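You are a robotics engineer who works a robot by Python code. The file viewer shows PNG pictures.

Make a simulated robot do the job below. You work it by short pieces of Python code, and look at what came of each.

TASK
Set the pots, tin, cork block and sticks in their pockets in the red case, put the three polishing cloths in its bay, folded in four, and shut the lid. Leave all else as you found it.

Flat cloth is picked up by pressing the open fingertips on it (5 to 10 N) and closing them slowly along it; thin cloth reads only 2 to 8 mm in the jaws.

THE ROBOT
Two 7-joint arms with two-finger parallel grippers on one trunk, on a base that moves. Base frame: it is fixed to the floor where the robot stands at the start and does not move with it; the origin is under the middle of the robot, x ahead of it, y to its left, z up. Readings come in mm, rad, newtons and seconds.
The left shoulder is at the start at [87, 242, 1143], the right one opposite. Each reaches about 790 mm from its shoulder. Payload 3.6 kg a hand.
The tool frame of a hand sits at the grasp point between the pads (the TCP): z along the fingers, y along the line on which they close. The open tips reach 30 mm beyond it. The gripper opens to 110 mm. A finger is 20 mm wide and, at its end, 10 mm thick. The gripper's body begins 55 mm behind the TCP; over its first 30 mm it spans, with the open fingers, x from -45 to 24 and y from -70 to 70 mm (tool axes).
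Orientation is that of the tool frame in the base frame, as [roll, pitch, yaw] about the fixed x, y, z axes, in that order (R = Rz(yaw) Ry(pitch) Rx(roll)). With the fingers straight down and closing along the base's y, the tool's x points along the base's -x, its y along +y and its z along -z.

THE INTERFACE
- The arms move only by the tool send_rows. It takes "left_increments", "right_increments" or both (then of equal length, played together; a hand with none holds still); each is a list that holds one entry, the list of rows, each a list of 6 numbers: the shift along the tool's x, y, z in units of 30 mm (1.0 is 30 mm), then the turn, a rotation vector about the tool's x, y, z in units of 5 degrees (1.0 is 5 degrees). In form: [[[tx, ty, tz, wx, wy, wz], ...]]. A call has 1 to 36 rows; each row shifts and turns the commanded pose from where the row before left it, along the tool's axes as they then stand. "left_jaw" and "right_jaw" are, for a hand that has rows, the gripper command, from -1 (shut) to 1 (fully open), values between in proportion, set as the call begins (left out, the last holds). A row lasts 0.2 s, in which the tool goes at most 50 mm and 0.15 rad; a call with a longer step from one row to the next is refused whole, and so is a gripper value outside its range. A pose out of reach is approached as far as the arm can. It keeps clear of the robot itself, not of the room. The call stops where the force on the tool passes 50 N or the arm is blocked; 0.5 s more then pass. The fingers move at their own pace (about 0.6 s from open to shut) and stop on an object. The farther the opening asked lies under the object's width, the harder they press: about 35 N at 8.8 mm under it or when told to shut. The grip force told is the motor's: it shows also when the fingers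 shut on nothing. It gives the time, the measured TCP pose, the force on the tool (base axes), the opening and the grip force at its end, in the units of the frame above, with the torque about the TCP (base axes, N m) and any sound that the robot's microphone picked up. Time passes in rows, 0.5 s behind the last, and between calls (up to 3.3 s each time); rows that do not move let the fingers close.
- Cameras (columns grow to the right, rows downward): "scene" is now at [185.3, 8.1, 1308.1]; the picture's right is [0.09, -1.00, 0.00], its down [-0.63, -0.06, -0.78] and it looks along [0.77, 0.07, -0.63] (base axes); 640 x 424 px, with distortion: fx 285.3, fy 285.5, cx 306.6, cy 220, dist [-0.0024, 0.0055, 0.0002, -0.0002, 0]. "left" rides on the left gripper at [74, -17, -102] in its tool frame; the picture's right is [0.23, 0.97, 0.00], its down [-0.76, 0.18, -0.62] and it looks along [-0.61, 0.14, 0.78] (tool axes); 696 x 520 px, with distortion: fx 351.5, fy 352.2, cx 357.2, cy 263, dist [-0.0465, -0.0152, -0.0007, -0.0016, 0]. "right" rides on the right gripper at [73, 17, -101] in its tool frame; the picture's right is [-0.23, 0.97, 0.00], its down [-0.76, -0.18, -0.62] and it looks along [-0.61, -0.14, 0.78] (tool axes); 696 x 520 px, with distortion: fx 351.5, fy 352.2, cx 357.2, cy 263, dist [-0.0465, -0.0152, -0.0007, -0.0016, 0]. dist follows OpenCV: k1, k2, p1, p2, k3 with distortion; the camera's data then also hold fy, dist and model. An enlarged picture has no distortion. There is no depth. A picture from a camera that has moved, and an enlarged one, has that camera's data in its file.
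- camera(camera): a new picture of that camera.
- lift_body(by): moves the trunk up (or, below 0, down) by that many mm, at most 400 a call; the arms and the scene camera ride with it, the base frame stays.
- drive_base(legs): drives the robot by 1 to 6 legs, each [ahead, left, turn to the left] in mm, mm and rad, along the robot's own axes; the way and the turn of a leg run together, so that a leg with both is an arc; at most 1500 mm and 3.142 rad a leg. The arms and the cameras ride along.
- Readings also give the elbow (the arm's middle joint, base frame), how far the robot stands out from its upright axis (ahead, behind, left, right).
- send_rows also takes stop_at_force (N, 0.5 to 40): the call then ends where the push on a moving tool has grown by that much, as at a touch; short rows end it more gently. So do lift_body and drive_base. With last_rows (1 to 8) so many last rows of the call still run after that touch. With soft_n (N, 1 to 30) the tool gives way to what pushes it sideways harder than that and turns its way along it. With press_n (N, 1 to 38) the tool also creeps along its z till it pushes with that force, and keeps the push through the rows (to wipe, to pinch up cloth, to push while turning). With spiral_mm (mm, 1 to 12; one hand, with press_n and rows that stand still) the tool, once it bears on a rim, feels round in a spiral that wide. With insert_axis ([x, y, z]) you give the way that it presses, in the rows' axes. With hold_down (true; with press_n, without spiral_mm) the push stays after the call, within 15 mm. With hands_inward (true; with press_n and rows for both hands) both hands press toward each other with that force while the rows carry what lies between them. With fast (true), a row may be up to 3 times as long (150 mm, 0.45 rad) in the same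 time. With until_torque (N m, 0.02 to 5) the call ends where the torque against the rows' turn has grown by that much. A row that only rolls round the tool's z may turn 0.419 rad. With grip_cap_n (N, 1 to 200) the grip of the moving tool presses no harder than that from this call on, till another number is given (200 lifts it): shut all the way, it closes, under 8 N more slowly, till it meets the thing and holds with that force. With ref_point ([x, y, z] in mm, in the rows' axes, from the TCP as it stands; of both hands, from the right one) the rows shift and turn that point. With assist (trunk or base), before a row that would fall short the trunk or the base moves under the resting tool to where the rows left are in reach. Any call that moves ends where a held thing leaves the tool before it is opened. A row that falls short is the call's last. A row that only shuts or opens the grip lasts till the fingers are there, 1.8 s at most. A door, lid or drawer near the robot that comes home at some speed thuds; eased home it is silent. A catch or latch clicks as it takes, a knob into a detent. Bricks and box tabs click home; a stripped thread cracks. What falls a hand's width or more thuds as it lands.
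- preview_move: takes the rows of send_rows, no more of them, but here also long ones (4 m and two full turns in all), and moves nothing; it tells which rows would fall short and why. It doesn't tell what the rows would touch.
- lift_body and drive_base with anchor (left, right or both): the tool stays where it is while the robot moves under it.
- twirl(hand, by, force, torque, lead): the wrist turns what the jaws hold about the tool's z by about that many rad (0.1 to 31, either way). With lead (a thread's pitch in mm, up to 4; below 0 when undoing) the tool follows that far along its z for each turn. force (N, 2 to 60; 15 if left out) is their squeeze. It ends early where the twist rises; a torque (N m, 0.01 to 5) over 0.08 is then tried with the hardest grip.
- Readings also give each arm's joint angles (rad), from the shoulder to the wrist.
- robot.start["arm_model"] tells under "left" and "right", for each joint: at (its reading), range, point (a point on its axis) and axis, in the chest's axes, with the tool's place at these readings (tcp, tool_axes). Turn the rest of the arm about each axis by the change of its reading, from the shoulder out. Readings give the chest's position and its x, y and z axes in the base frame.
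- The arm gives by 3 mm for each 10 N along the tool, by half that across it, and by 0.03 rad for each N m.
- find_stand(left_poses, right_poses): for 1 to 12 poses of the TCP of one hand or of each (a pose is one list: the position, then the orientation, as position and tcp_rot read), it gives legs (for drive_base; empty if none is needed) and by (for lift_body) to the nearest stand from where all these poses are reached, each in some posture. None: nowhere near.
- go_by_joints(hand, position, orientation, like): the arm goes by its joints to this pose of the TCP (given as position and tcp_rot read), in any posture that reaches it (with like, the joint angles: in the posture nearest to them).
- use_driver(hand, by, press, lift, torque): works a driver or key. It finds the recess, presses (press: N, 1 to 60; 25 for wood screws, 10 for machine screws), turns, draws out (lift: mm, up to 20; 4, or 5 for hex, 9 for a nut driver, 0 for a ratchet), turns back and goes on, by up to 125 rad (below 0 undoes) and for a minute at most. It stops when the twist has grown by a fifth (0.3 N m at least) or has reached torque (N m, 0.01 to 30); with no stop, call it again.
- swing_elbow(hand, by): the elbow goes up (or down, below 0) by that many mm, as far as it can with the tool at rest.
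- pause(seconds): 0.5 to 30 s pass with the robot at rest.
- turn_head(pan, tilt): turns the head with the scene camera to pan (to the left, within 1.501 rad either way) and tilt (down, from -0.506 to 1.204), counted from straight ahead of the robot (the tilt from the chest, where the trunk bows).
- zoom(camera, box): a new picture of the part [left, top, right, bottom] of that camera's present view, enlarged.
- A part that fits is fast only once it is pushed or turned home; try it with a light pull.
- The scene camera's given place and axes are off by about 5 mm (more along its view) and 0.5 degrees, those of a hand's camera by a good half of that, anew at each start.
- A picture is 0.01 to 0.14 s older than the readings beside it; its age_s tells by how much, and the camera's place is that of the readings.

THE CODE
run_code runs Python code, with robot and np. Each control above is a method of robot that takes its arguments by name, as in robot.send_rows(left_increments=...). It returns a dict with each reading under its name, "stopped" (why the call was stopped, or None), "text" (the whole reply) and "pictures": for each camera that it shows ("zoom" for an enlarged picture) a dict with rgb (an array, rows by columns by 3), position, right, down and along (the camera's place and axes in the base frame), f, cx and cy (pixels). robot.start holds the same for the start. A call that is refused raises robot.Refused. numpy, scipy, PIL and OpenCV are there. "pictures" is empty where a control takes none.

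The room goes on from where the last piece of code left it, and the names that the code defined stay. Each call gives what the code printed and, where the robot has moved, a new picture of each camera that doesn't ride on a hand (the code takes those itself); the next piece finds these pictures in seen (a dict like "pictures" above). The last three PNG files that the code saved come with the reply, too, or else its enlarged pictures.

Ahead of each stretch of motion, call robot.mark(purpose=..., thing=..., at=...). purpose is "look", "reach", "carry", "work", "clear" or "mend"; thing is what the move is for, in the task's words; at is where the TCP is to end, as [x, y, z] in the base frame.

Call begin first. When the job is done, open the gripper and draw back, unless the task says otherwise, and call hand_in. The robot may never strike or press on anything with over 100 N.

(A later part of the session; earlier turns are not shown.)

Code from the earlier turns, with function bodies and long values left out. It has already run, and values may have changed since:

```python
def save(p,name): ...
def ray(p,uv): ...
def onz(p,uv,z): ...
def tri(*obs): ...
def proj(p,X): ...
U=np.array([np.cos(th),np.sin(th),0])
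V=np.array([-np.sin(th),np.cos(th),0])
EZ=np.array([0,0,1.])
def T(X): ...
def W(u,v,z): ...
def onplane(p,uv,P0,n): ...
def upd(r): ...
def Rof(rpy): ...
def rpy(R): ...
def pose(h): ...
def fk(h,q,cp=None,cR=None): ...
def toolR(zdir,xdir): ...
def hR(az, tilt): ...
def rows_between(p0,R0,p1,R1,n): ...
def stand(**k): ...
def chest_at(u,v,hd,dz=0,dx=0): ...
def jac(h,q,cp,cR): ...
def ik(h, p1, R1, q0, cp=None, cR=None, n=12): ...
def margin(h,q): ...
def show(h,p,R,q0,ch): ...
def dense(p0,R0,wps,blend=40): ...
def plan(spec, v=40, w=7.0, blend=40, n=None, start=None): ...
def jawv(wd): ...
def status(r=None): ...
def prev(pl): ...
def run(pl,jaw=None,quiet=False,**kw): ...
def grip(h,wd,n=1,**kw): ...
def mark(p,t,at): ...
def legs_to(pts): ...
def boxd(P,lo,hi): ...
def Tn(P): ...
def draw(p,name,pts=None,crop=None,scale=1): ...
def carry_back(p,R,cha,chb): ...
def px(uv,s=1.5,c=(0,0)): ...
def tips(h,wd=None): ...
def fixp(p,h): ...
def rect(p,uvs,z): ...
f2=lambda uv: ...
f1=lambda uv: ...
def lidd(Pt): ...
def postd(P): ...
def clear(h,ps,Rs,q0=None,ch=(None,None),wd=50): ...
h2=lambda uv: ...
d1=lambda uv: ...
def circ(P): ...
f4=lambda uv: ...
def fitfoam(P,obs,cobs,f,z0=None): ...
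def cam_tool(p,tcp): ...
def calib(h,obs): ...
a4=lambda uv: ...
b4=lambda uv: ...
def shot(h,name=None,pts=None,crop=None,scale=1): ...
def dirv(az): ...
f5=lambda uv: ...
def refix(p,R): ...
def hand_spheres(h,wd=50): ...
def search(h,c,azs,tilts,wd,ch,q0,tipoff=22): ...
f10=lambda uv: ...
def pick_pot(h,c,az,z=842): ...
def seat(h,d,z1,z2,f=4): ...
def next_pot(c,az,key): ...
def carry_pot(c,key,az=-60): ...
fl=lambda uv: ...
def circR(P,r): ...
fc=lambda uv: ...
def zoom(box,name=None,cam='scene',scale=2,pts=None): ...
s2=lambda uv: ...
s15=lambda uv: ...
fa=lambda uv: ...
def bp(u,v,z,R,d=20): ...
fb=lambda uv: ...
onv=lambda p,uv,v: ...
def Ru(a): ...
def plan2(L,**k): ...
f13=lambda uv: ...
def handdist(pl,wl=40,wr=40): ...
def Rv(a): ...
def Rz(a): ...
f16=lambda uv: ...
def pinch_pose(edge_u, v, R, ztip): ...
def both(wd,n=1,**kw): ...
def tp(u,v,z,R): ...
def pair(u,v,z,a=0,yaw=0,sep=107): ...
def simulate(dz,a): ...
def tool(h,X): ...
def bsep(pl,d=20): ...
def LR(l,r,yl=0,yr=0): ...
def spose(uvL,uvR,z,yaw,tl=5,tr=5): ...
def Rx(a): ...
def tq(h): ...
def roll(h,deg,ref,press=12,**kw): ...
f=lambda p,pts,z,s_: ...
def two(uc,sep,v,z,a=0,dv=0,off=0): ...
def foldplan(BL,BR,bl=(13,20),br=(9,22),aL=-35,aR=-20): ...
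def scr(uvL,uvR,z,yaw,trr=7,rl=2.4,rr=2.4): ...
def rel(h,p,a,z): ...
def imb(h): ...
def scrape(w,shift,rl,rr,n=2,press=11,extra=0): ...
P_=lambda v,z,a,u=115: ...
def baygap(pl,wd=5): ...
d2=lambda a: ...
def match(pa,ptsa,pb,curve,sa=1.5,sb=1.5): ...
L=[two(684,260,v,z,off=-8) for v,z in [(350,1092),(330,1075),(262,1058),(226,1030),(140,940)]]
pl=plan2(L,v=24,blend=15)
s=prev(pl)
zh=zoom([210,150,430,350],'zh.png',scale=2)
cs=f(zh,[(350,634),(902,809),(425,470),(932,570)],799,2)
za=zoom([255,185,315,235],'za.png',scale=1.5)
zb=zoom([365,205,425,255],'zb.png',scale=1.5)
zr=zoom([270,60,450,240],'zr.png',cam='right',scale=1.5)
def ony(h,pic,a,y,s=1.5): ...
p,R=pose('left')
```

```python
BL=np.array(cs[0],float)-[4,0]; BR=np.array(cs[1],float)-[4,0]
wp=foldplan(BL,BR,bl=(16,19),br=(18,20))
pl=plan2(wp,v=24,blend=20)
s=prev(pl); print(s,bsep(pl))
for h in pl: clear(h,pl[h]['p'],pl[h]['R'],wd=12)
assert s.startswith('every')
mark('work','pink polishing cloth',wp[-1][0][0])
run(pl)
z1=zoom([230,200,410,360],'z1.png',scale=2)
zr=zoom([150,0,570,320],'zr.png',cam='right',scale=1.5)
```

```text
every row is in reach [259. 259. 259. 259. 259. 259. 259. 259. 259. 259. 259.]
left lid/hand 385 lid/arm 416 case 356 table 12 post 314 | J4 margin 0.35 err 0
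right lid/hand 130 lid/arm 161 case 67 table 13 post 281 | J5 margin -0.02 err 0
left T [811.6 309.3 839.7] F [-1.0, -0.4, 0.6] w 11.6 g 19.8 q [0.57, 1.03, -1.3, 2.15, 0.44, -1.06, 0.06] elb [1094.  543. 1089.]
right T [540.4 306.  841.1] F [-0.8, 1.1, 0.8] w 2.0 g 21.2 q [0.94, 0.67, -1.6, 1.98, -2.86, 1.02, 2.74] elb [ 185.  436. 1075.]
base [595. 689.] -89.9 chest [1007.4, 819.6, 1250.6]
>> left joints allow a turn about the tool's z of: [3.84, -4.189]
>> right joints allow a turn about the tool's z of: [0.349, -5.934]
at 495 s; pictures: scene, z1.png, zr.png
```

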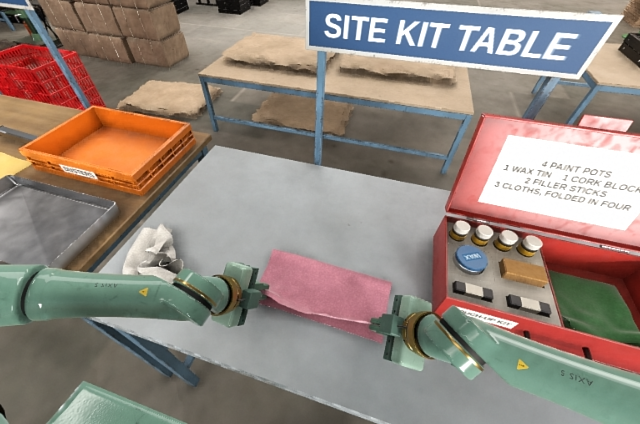

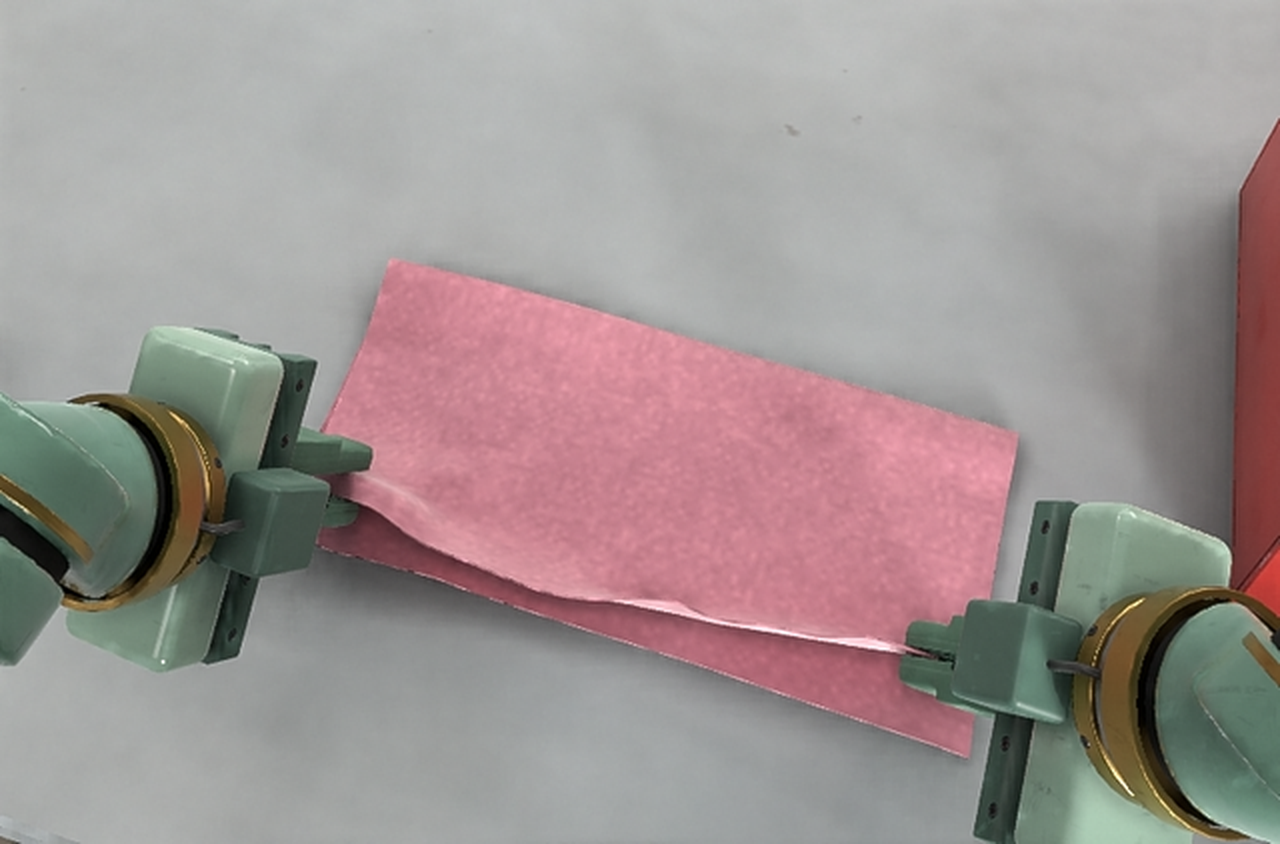

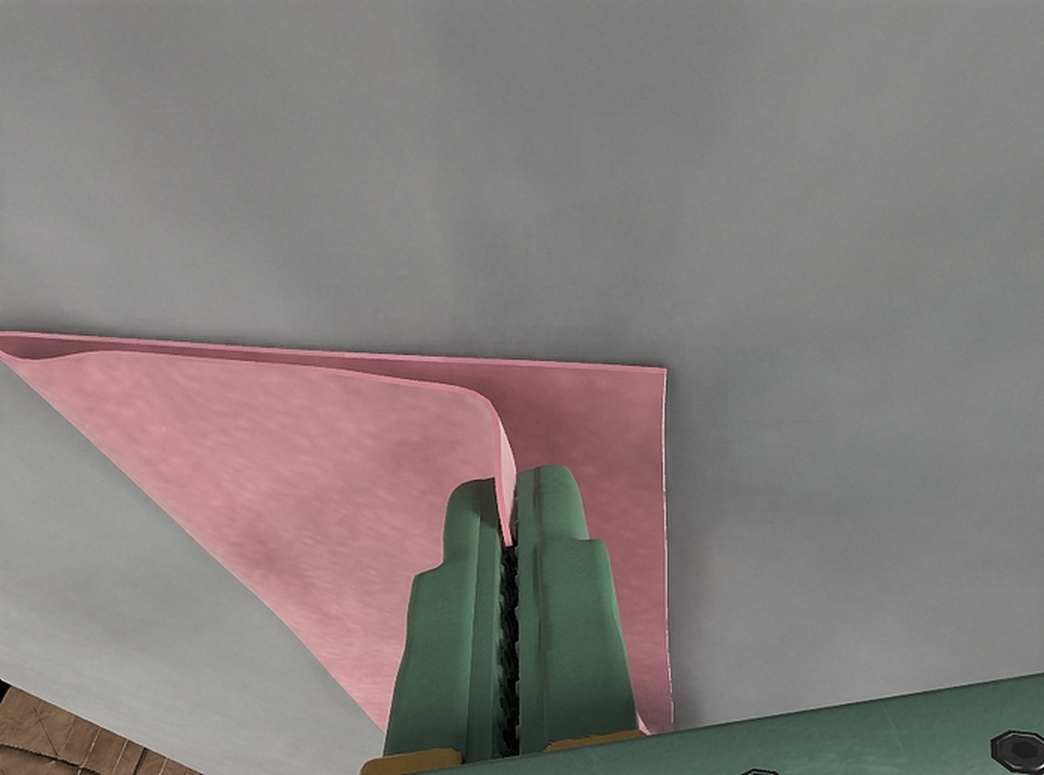

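```python
wl=[(pose('left')[0]-pose('left')[1][:,2]*45,pose('left')[1]),(W(850,330,950),hR(-150,15))]
wr=[(pose('right')[0]-pose('right')[1][:,2]*45,pose('right')[1]),(W(505,220,950),hR(-320,8))]
pl=plan({'left':wl,'right':wr},v=30,blend=25)
s=prev(pl); print(s)
for h in pl: clear(h,pl[h]['p'],pl[h]['R'],wd=24)
assert s.startswith('every')
mark('clear','pink polishing cloth',wl[-1][0])
upd(robot.send_rows(left_increments=[[[0]*6]],right_increments=[[[0]*6]],left_jaw=jawv(24),right_jaw=jawv(18)))
run(pl)
z1=zoom([230,200,410,360],'z1.png',scale=2)
zr=zoom([150,0,560,300],'zr.png',cam='right',scale=1.5)
```

```text
every row is in reach
left lid/hand 460 lid/arm 545 case 360 table 8 post 519 | J4 margin 0.16 err 0
right lid/hand 190 lid/arm 226 case 65 table 11 post 343 | J5 margin 0.01 err 0
left T [849.8 330.1 950. ] F [-1.0, 0.4, 0.6] w 23.4 g 0.1 q [0.89, 1.21, -1.13, 2.28, 1.62, -1.48, 0.4] elb [1122.  529. 1162.]
right T [505.  220.1 950.5] F [-0.5, 0.6, 0.6] w 18.2 g 0.1 q [1.51, 0.48, -1.7, 1.6, -2.05, 1.57, 1.53] elb [ 239.  345. 1200.]
base [595. 689.] -89.9 chest [1007.2, 819.4, 1250.4]
>> left joints allow a turn about the tool's z of: [3.316, -2.443]
>> right joints allow a turn about the tool's z of: [1.92, -4.538]
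at 498 s; pictures: scene, z1.png, zr.png
```

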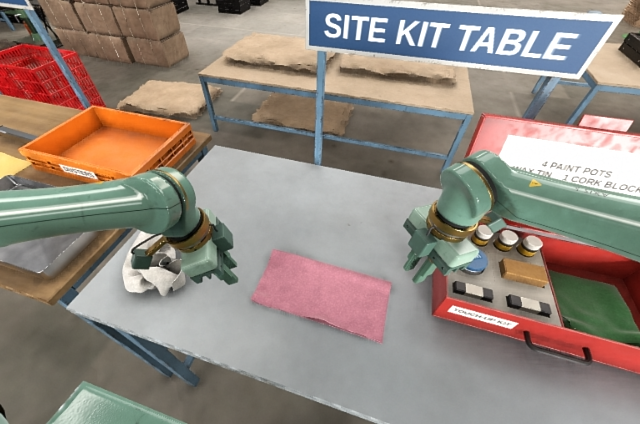

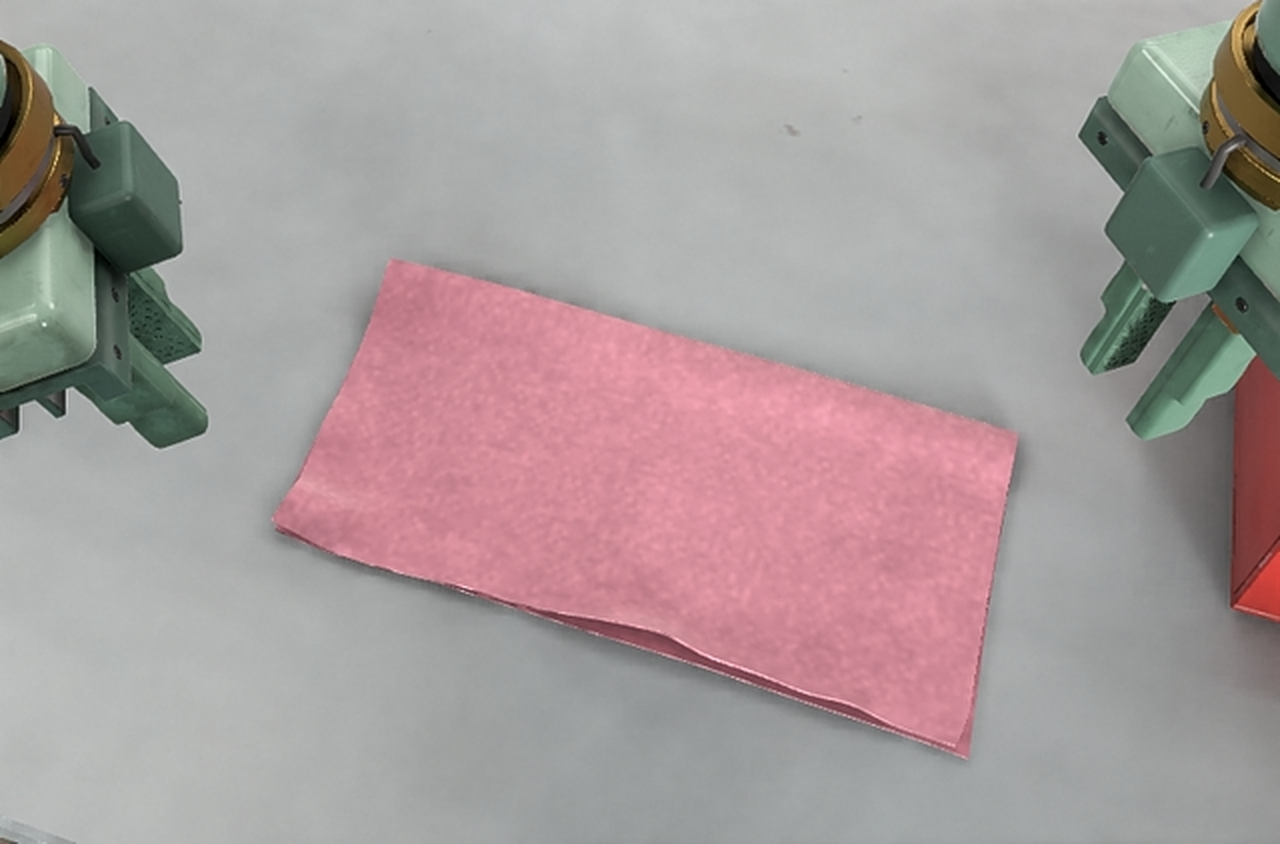

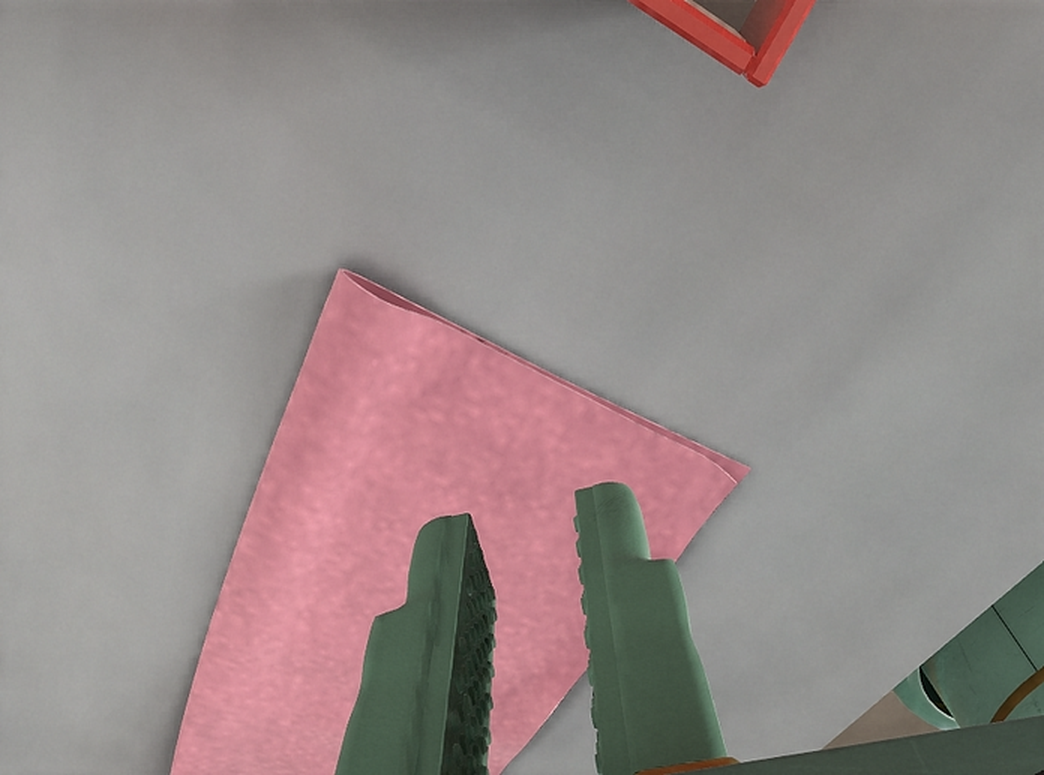

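```python
c1=f(z1,[(969,758)],799,2)[0]; c2=f(z1,[(1018,434)],805,2)[0]; print(c1,c2)
yaw=np.degrees(np.arctan2(-(c1[0]-c2[0]),c1[1]-c2[1])); print(yaw)
uL=c1[0]+2+17; vL=c1[1]-21; uR=c2[0]-4.5+17; vR=c2[1]+12
print(uL,vL,uR,vR)
gl,gr=scr((uL,vL),(uR,vR),816,yaw)
wl=[(gl[0]+EZ*55+V*20+U*20,gl[1]),gl]; wr=[(gr[0]+EZ*55,gr[1]),gr]
pl=plan({'left':wl,'right':wr},v=36,blend=30)
s=prev(pl); print(s,handdist(pl))
for h in pl: clear(h,pl[h]['p'],pl[h]['R'],wd=44)
assert s.startswith('every') and handdist(pl)>8
mark('reach','pink polishing cloth',gl[0])
run(pl,jaw={'left':44,'right':44})
zl=zoom([200,60,520,300],'zl.png',cam='left',scale=1.5)
zr=zoom([200,60,520,300],'zr.png',cam='right',scale=1.5)
```

```text
[534, 324] [532, 181]
-0.8012873301070143
553 303 544.5 193
every row is in reach 17
left lid/hand 280 lid/arm 302 case 76 table 19 post 454 | J4 margin 0.23 err 0
right lid/hand 112 lid/arm 176 case 41 table 18 post 301 | J2 margin 0.57 err 0
left T [551.4 304.  845.8] F [0.0, -0.1, 0.3] w 44.6 g 0.1 q [1.04, 0.03, -1.51, 1.43, 1.55, -1.91, 1.99] elb [ 820.  378. 1067.]
right T [543.1 189.3 844.6] F [-0.2, 0.3, 0.8] w 43.9 g 0.1 q [1.38, 0.17, -1.84, 1.1, -1.96, 1.41, 0.55] elb [ 331.  336. 1152.]
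base [595. 689.] -89.9 chest [1007.3, 819.2, 1250.4]
>> left joints allow a turn about the tool's z of: [4.887, -1.047]
>> right joints allow a turn about the tool's z of: [2.793, -3.491]
at 501 s; pictures: scene, zl.png, zr.png
```

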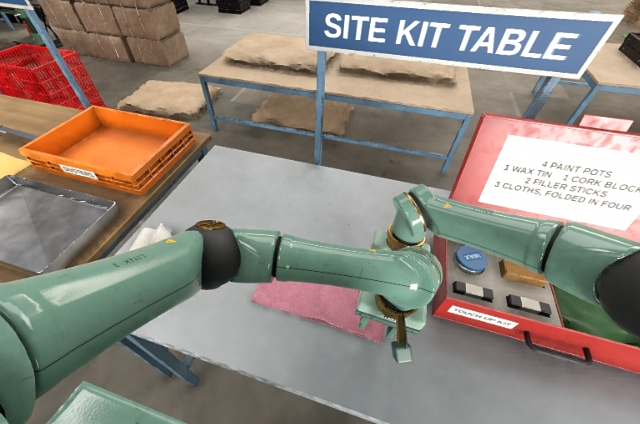

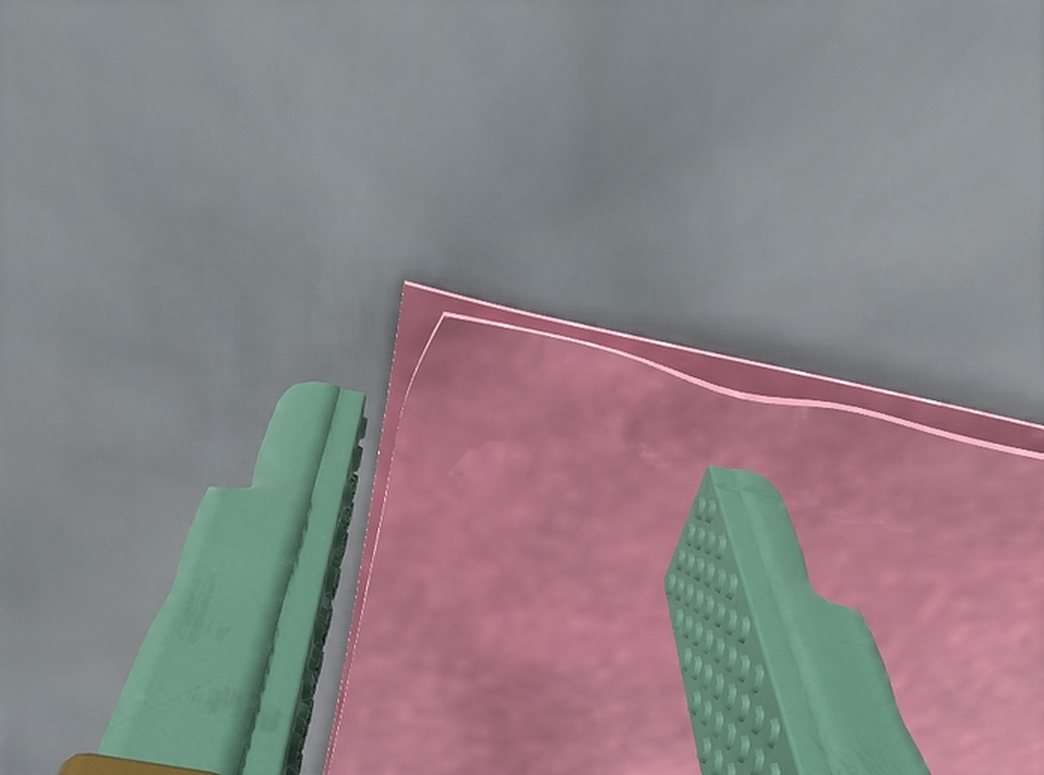

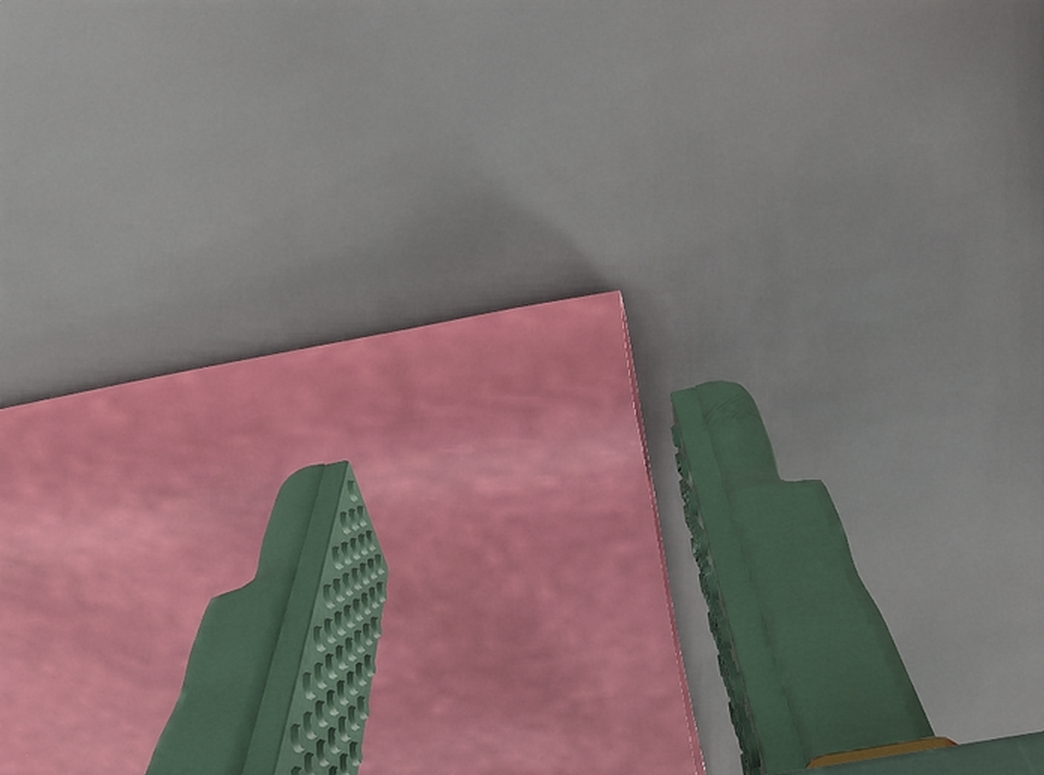

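```python
print('L low',[rel('left',zl,a,799) for a in [(406,282),(378,450),(350,620)]],'top',[rel('left',zl,a,802) for a in [(444,314),(405,400),(378,520)]])
print('R',[rel('right',zr,a,803) for a in [(621,291),(645,450),(675,620)]])
```

```text
L low [[18.7, -18.6], [-6.7, -18.4], [-38.5, -18.0]] top [[16.7, -13.1], [3.4, -16.1], [-16.7, -16.7]]
R [[20.7, 17.9], [-5.1, 17.4], [-40.9, 17.6]]
at 501 s; pictures: none, as the robot has not moved
```

```python
T0={h:tq(h) for h in('left','right')}
gl2,gr2=scr((uL-0.7,vL-1),(uR,vR-2),800,yaw)
pl=plan({'left':[gl2],'right':[gr2]},n=2)
s=prev(pl); assert s.startswith('every')
run(pl,quiet=True)
r=upd(robot.send_rows(left_increments=[[[0]*6]*2],right_increments=[[[0]*6]*2],press_n=11))
iL,iR=imb('left'),imb('right'); print(iL,iR)
mark('work','pink polishing cloth',pose('left')[0])
scrape(30,6.5,0.8,-0.4)
zl=zoom([200,60,520,300],'zl.png',cam='left',scale=1.5)
zr=zoom([200,60,520,300],'zr.png',cam='right',scale=1)
```

```text
(-0.027, -13.3) (-0.376, -13.1)
w 30.7 31.4 (-0.254, -10.6) (0.294, -8.4) [np.float64(2.78), np.float64(-1.97)] None
at 504 s; pictures: scene, zl.png, zr.png
```

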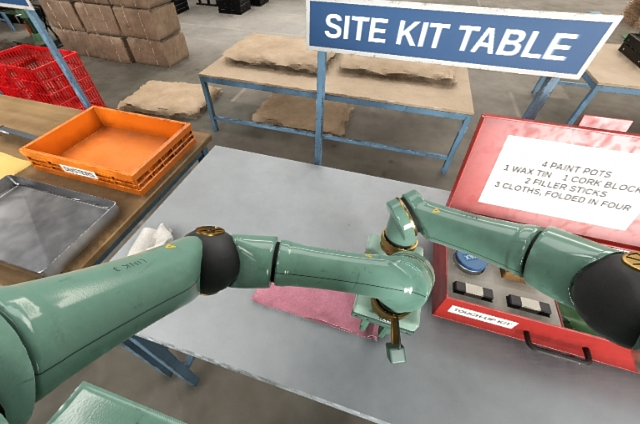

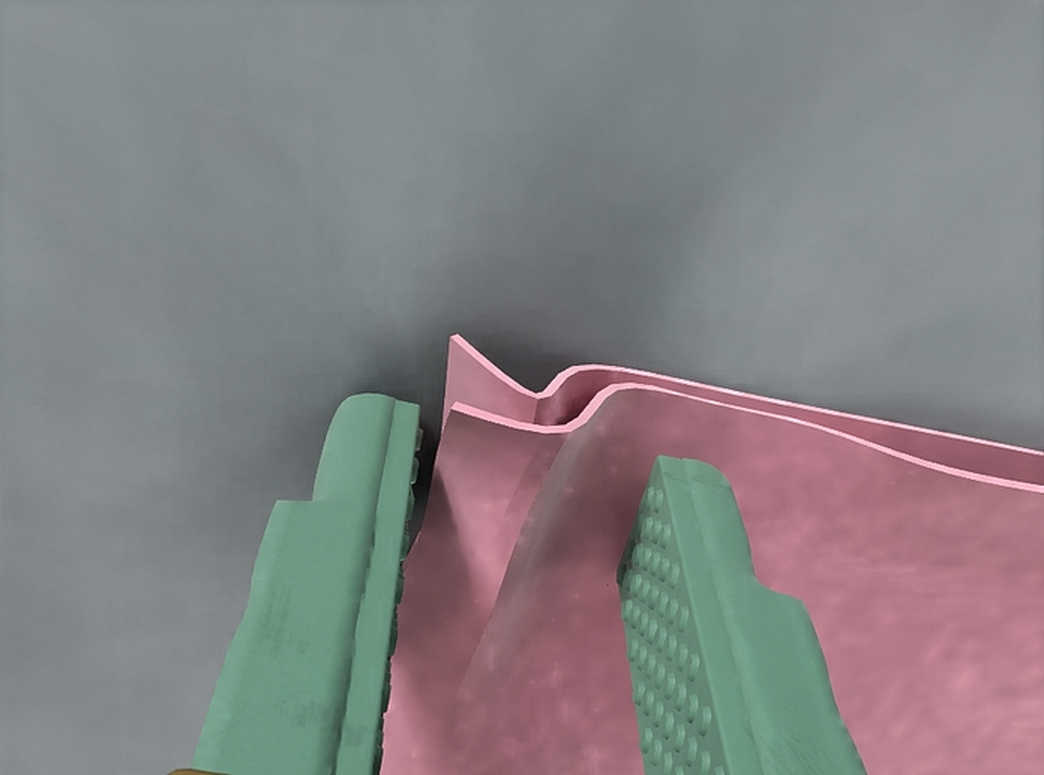

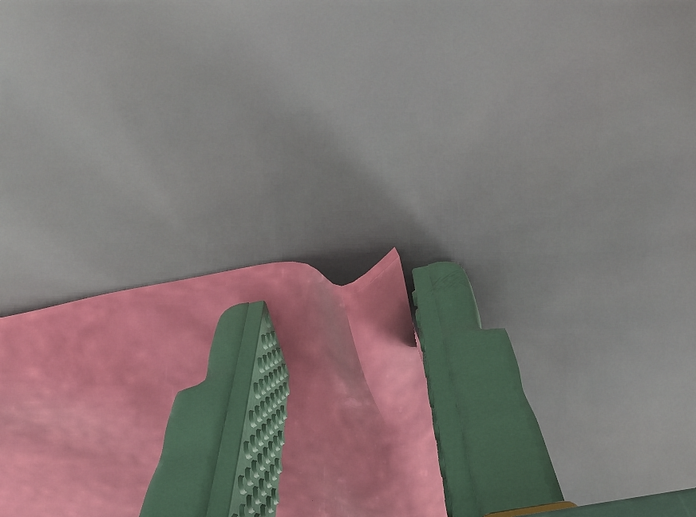

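```python
scrape(19,4,1.0,0.8,n=2,press=10)
zl=zoom([240,100,480,280],'zl.png',cam='left',scale=1.5)
zr=zoom([200,60,520,300],'zr.png',cam='right',scale=1)
```

```text
w 19.5 17.8 (-0.146, -7.5) (0.044, -9.8) [np.float64(4.1), np.float64(-2.99)] None
at 505 s; pictures: scene, zl.png, zr.png
```

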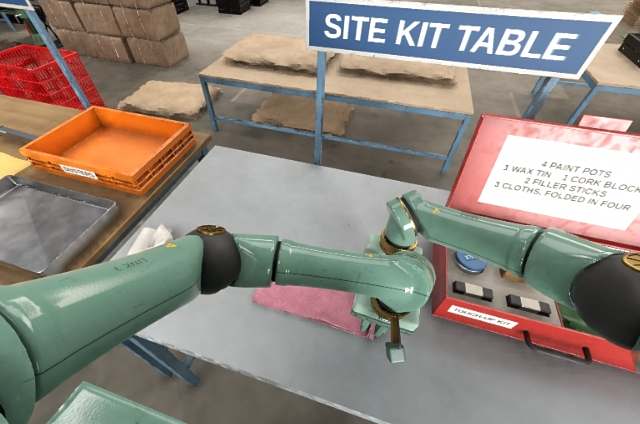

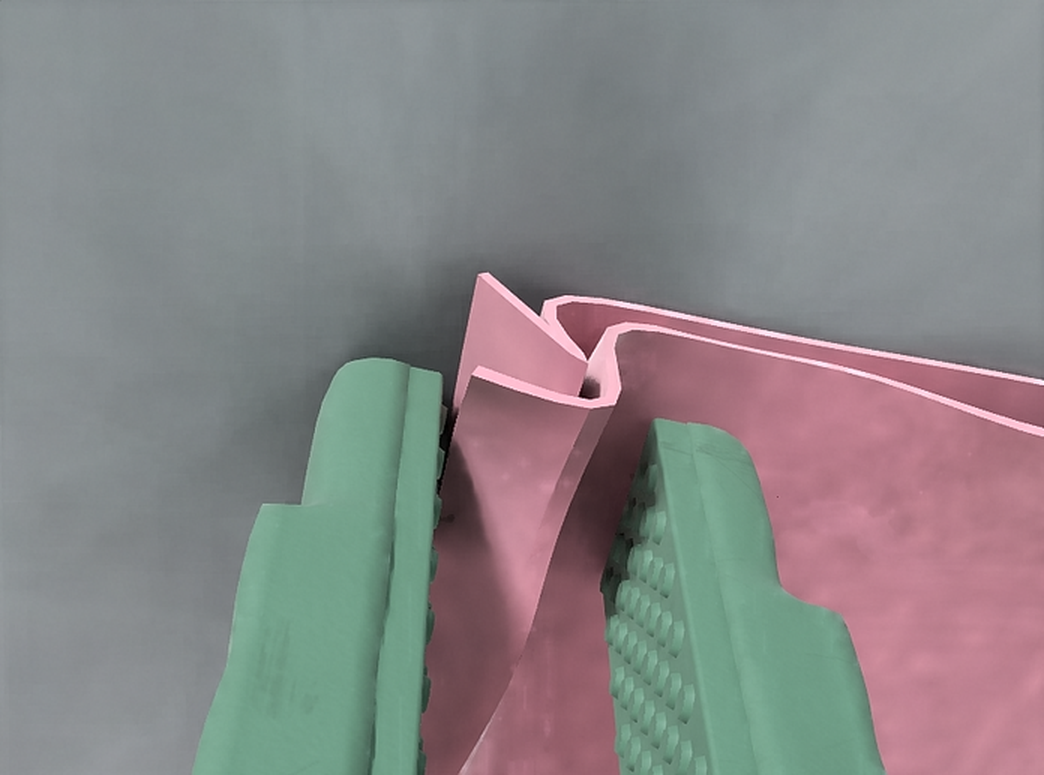

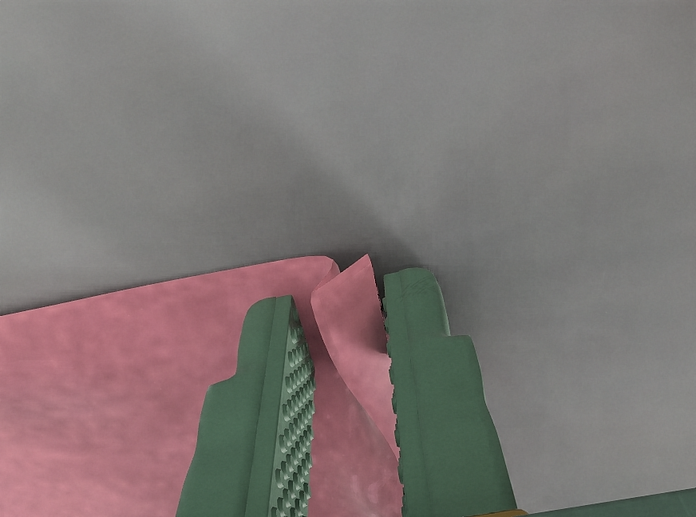

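```python
scrape(0,4,1.3,1.2,n=2,press=9,extra=2)
both(0,1,grip_cap_n=25); status()
zl=zoom([240,100,480,280],'zl.png',cam='left',scale=1.5)
zr=zoom([200,60,520,300],'zr.png',cam='right',scale=1)
```

```text
w 10.2 10.6 (-0.052, -10.4) (0.003, -7.0) [np.float64(5.31), np.float64(-3.96)] None
left T [563.  301.6 829.2] F [-1.6, -0.8, 9.2] w 8.6 g 19.2 q [1.02, 0.03, -1.53, 1.39, 1.52, -1.9, 1.97] elb [ 821.  383. 1063.]
right T [557.5 187.9 828. ] F [-2.8, 1.9, 12.3] w 5.9 g 19.5 q [1.33, 0.12, -1.82, 0.99, -1.95, 1.38, 0.51] elb [ 348.  339. 1138.]
base [595. 689.] -89.9 chest [1006.7, 821.0, 1250.4]
at 507 s; pictures: scene, zl.png, zr.png
```

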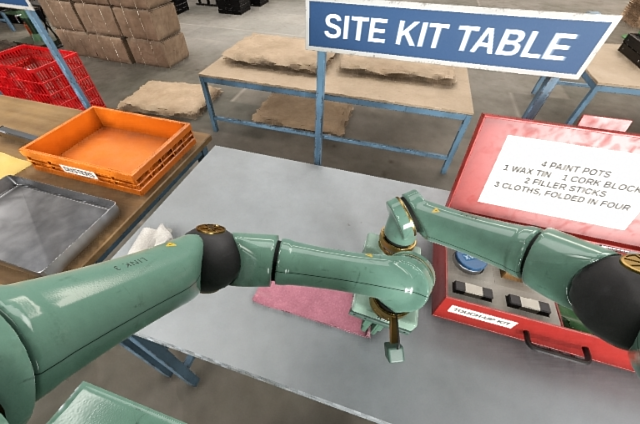

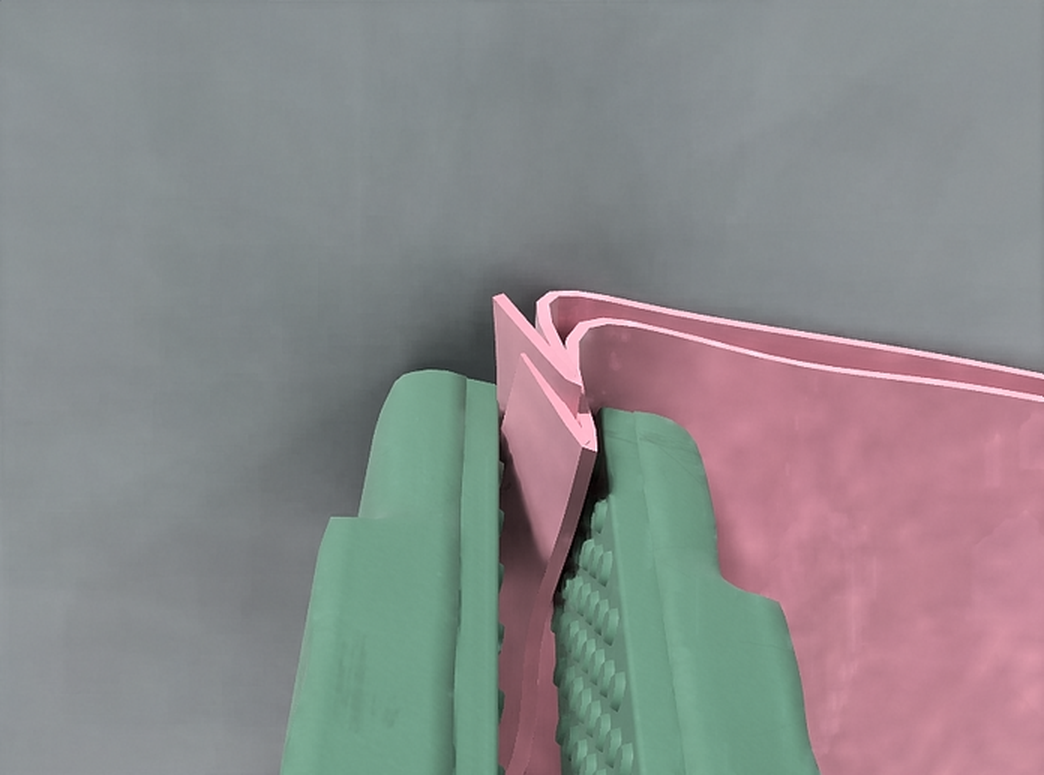

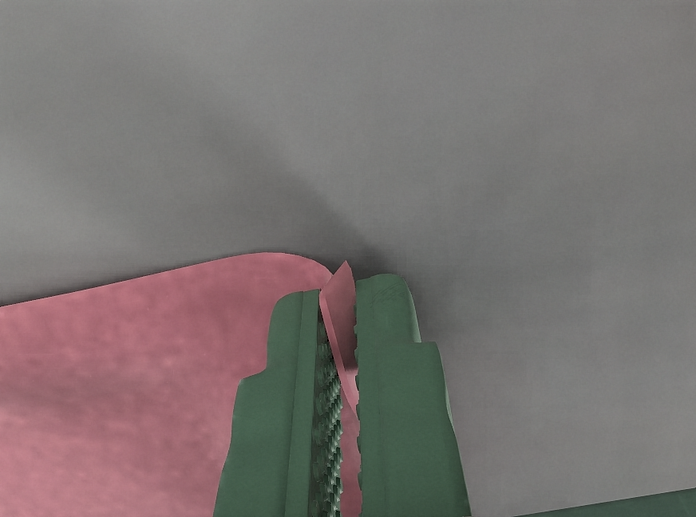

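```python
tipL=T(pose('left')[0]+pose('left')[1][:,2]*30); tipR=T(pose('right')[0]+pose('right')[1][:,2]*30); print(tipL.round(1),tipR.round(1))
SEP=float(np.linalg.norm((tipL-tipR)[:2]))-2; print(SEP)
c=(tipL+tipR)/2
g=pair(c[0]+20,c[1],900,0,86,SEP)
pl=plan2([g],v=22)
s=prev(pl); print(s,len(pl['left']['rows']),handdist(pl,9,6)); assert s.startswith('every')
mark('carry','pink polishing cloth',g[0][0])
run(pl,grip_cap_n=32)
zl=zoom([150,0,570,320],'zl.png',cam='left',scale=1.5)
zr=zoom([150,0,570,320],'zr.png',cam='right',scale=1)
```

```text
[565.8 301.4 799.3] [559.7 191.5 798.3]
108.06822968363451
every row is in reach 6 18
left T [587.7 305.2 924.3] F [-0.5, 0.4, 0.2] w 5.3 g 35.1 q [1.17, 0.21, -1.5, 1.83, 1.61, -2.01, 2.16] elb [ 878.  358. 1103.]
right T [578.2 187.5 925.6] F [-0.3, 0.7, 0.6] w 5.0 g 35.0 q [1.53, 0.1, -1.82, 1.13, -1.91, 1.6, 0.6] elb [ 352.  323. 1199.]
base [595. 689.] -89.9 chest [1007.3, 819.3, 1250.4]
>> left joints allow a turn about the tool's z of: [5.061, -0.698]
>> right joints allow a turn about the tool's z of: [2.443, -3.491]
at 509 s; pictures: scene, zl.png, zr.png
```

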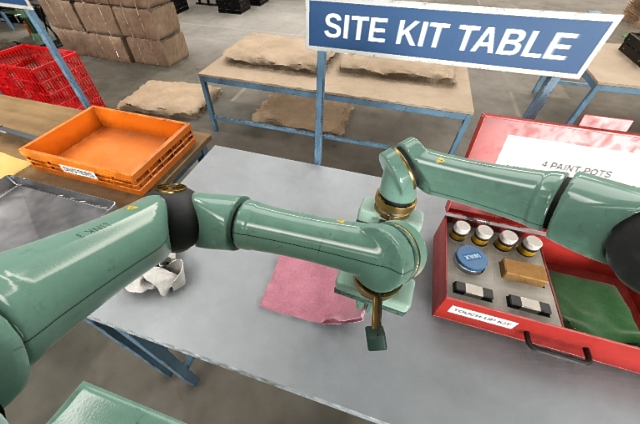

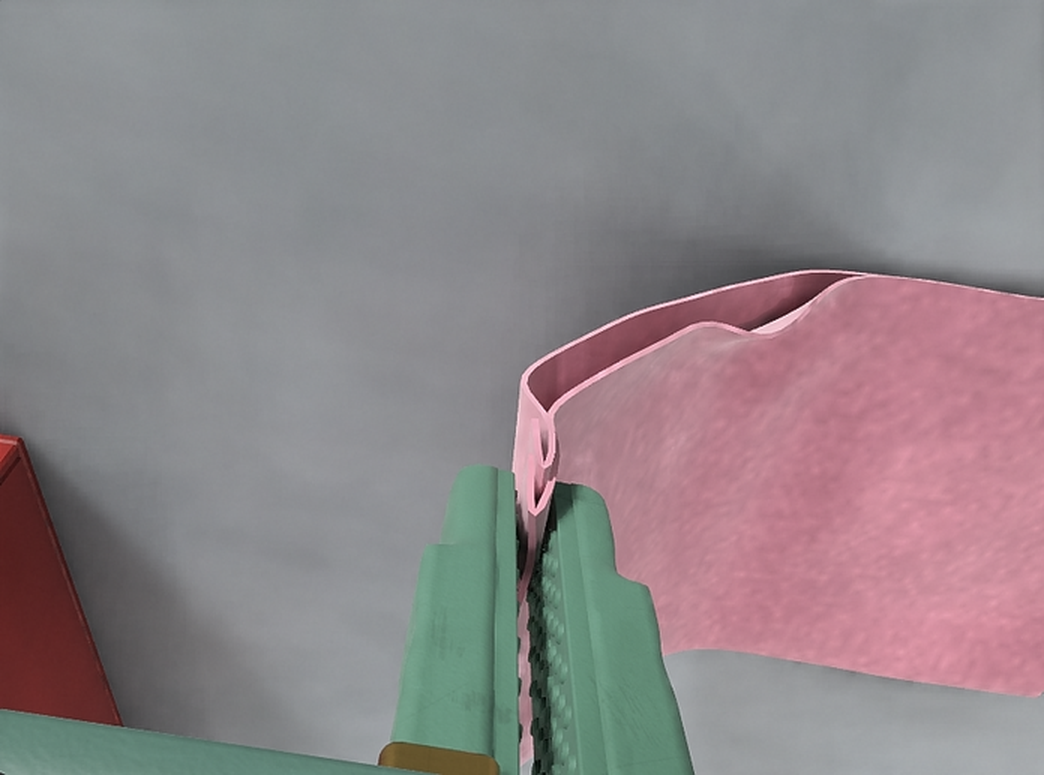

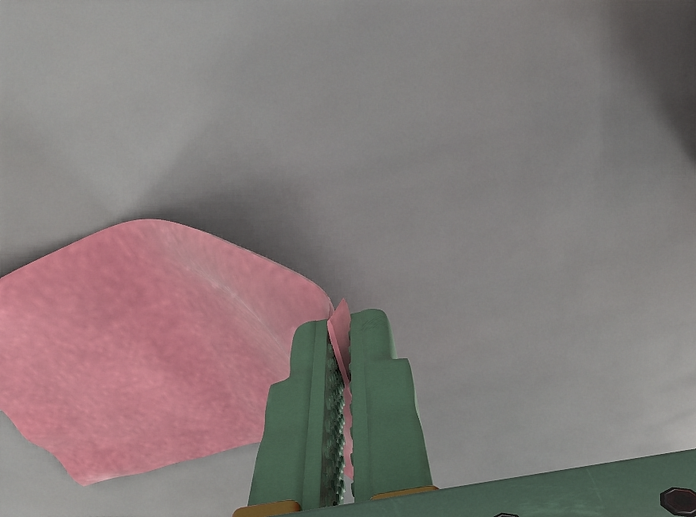

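```python
SEP=107
L=[pair(600,250,990,0,75,107),pair(560,262,1105,0,40,109),pair(470,278,1165,5,0,107)]
pl=plan2(L,v=34,blend=50)
s=prev(pl); print(s,len(pl['left']['rows']),handdist(pl,6,5),bsep(pl,25)); assert s.startswith('every')
for h in pl: clear(h,pl[h]['p'],pl[h]['R'],wd=10)
mark('carry','pink polishing cloth',L[-1][0][0])
run(pl)
z1=zoom([370,150,620,380],'z1.png',scale=1.5)
zl=zoom([150,0,570,320],'zl.png',cam='left',scale=1.5)
```

```text
every row is in reach 15 39 [110. 110. 109. 107. 106. 104. 104. 105. 105. 105. 104. 103. 103. 104.
 107. 109.]
left lid/hand 325 lid/arm 366 case 151 table 98 post 399 | J5 margin 0.32 err 0
right lid/hand 148 lid/arm 209 case 124 table 99 post 275 | J2 margin 0.51 err 0
left T [ 528.4  276.2 1195.1] F [-0.8, 0.5, 0.6] w 5.0 g 34.5 q [1.66, -0.0, -1.11, 1.47, 2.52, -2.4, 0.83] elb [ 813.  321. 1258.]
right T [ 413.7  275.3 1195.2] F [-0.2, 0.4, 0.2] w 4.6 g 35.1 q [1.98, 0.83, -1.53, 1.9, -1.82, 2.04, 2.01] elb [ 147.  410. 1321.]
base [595. 689.] -89.8 chest [1007.3, 818.8, 1249.6]
>> left joints allow a turn about the tool's z of: [4.189, -2.967]
>> right joints allow a turn about the tool's z of: [1.047, -4.887]
at 513 s; pictures: scene, z1.png, zl.png
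```

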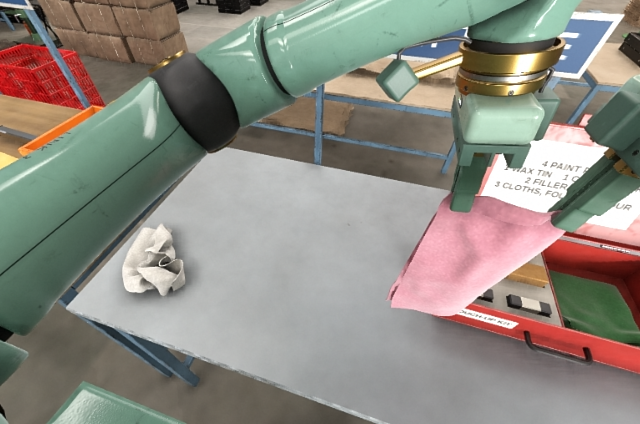

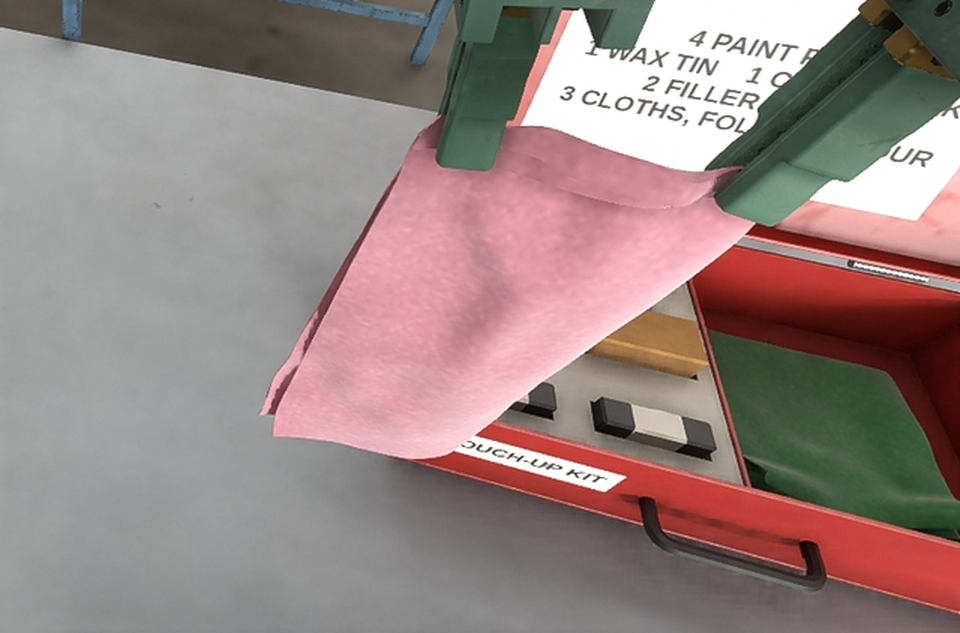

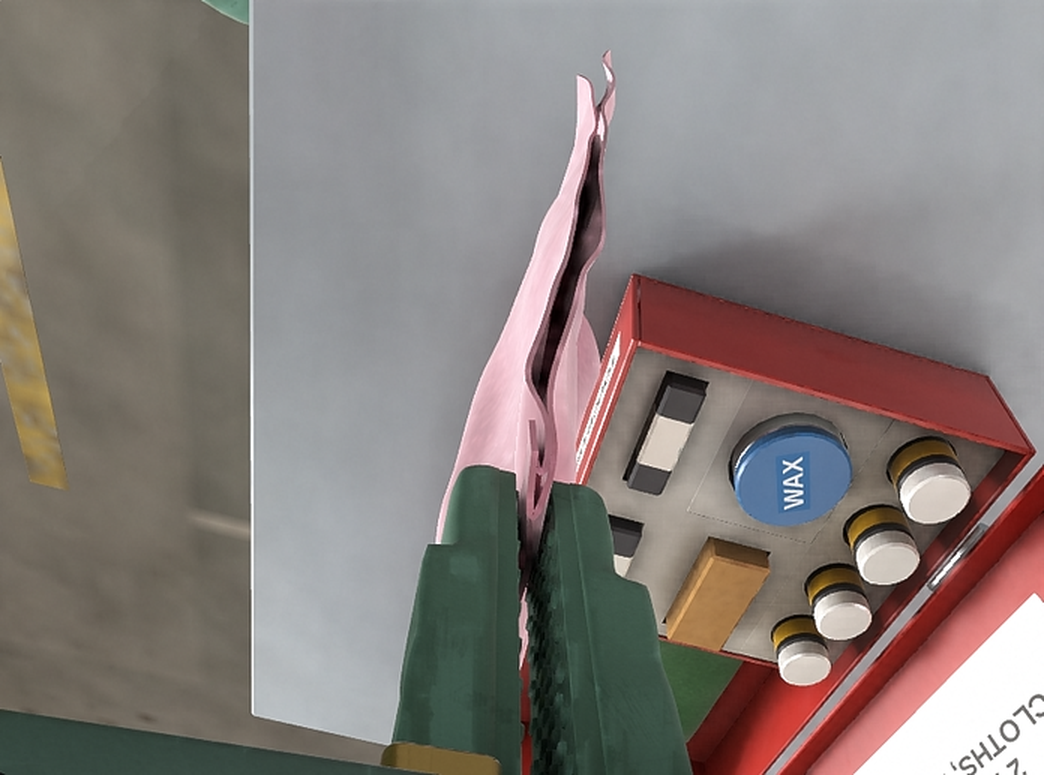

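```python
mark('carry','pink polishing cloth',W(170,201,1190))
r=upd(robot.drive_base(legs=legs_to([(248,613,-90)]))); 
upd(robot.turn_head(pan=-0.2,tilt=0.95)); status(r)
zh=zoom([180,60,520,380],'zh.png',scale=2)
zl=zoom([150,0,570,320],'zl.png',cam='left',scale=1.5)
zr=zoom([150,0,570,320],'zr.png',cam='right',scale=1.5)
```

```text
left T [ 176.1  199.1 1194.8] F [-0.4, 0.3, -0.6] w 5.0 g 34.9 q [1.66, -0.0, -1.11, 1.47, 2.52, -2.4, 0.84] elb [ 460.  244. 1258.]
right T [  61.1  197.7 1195.4] F [-0.7, 0.5, 0.6] w 4.6 g 34.9 q [1.98, 0.83, -1.52, 1.9, -1.82, 2.04, 2.02] elb [-206.  334. 1320.]
base [244. 610.] -89.6 chest [667.1, 698.3, 1249.6]
at 518 s; pictures: scene, zh.png, zl.png, zr.png
```

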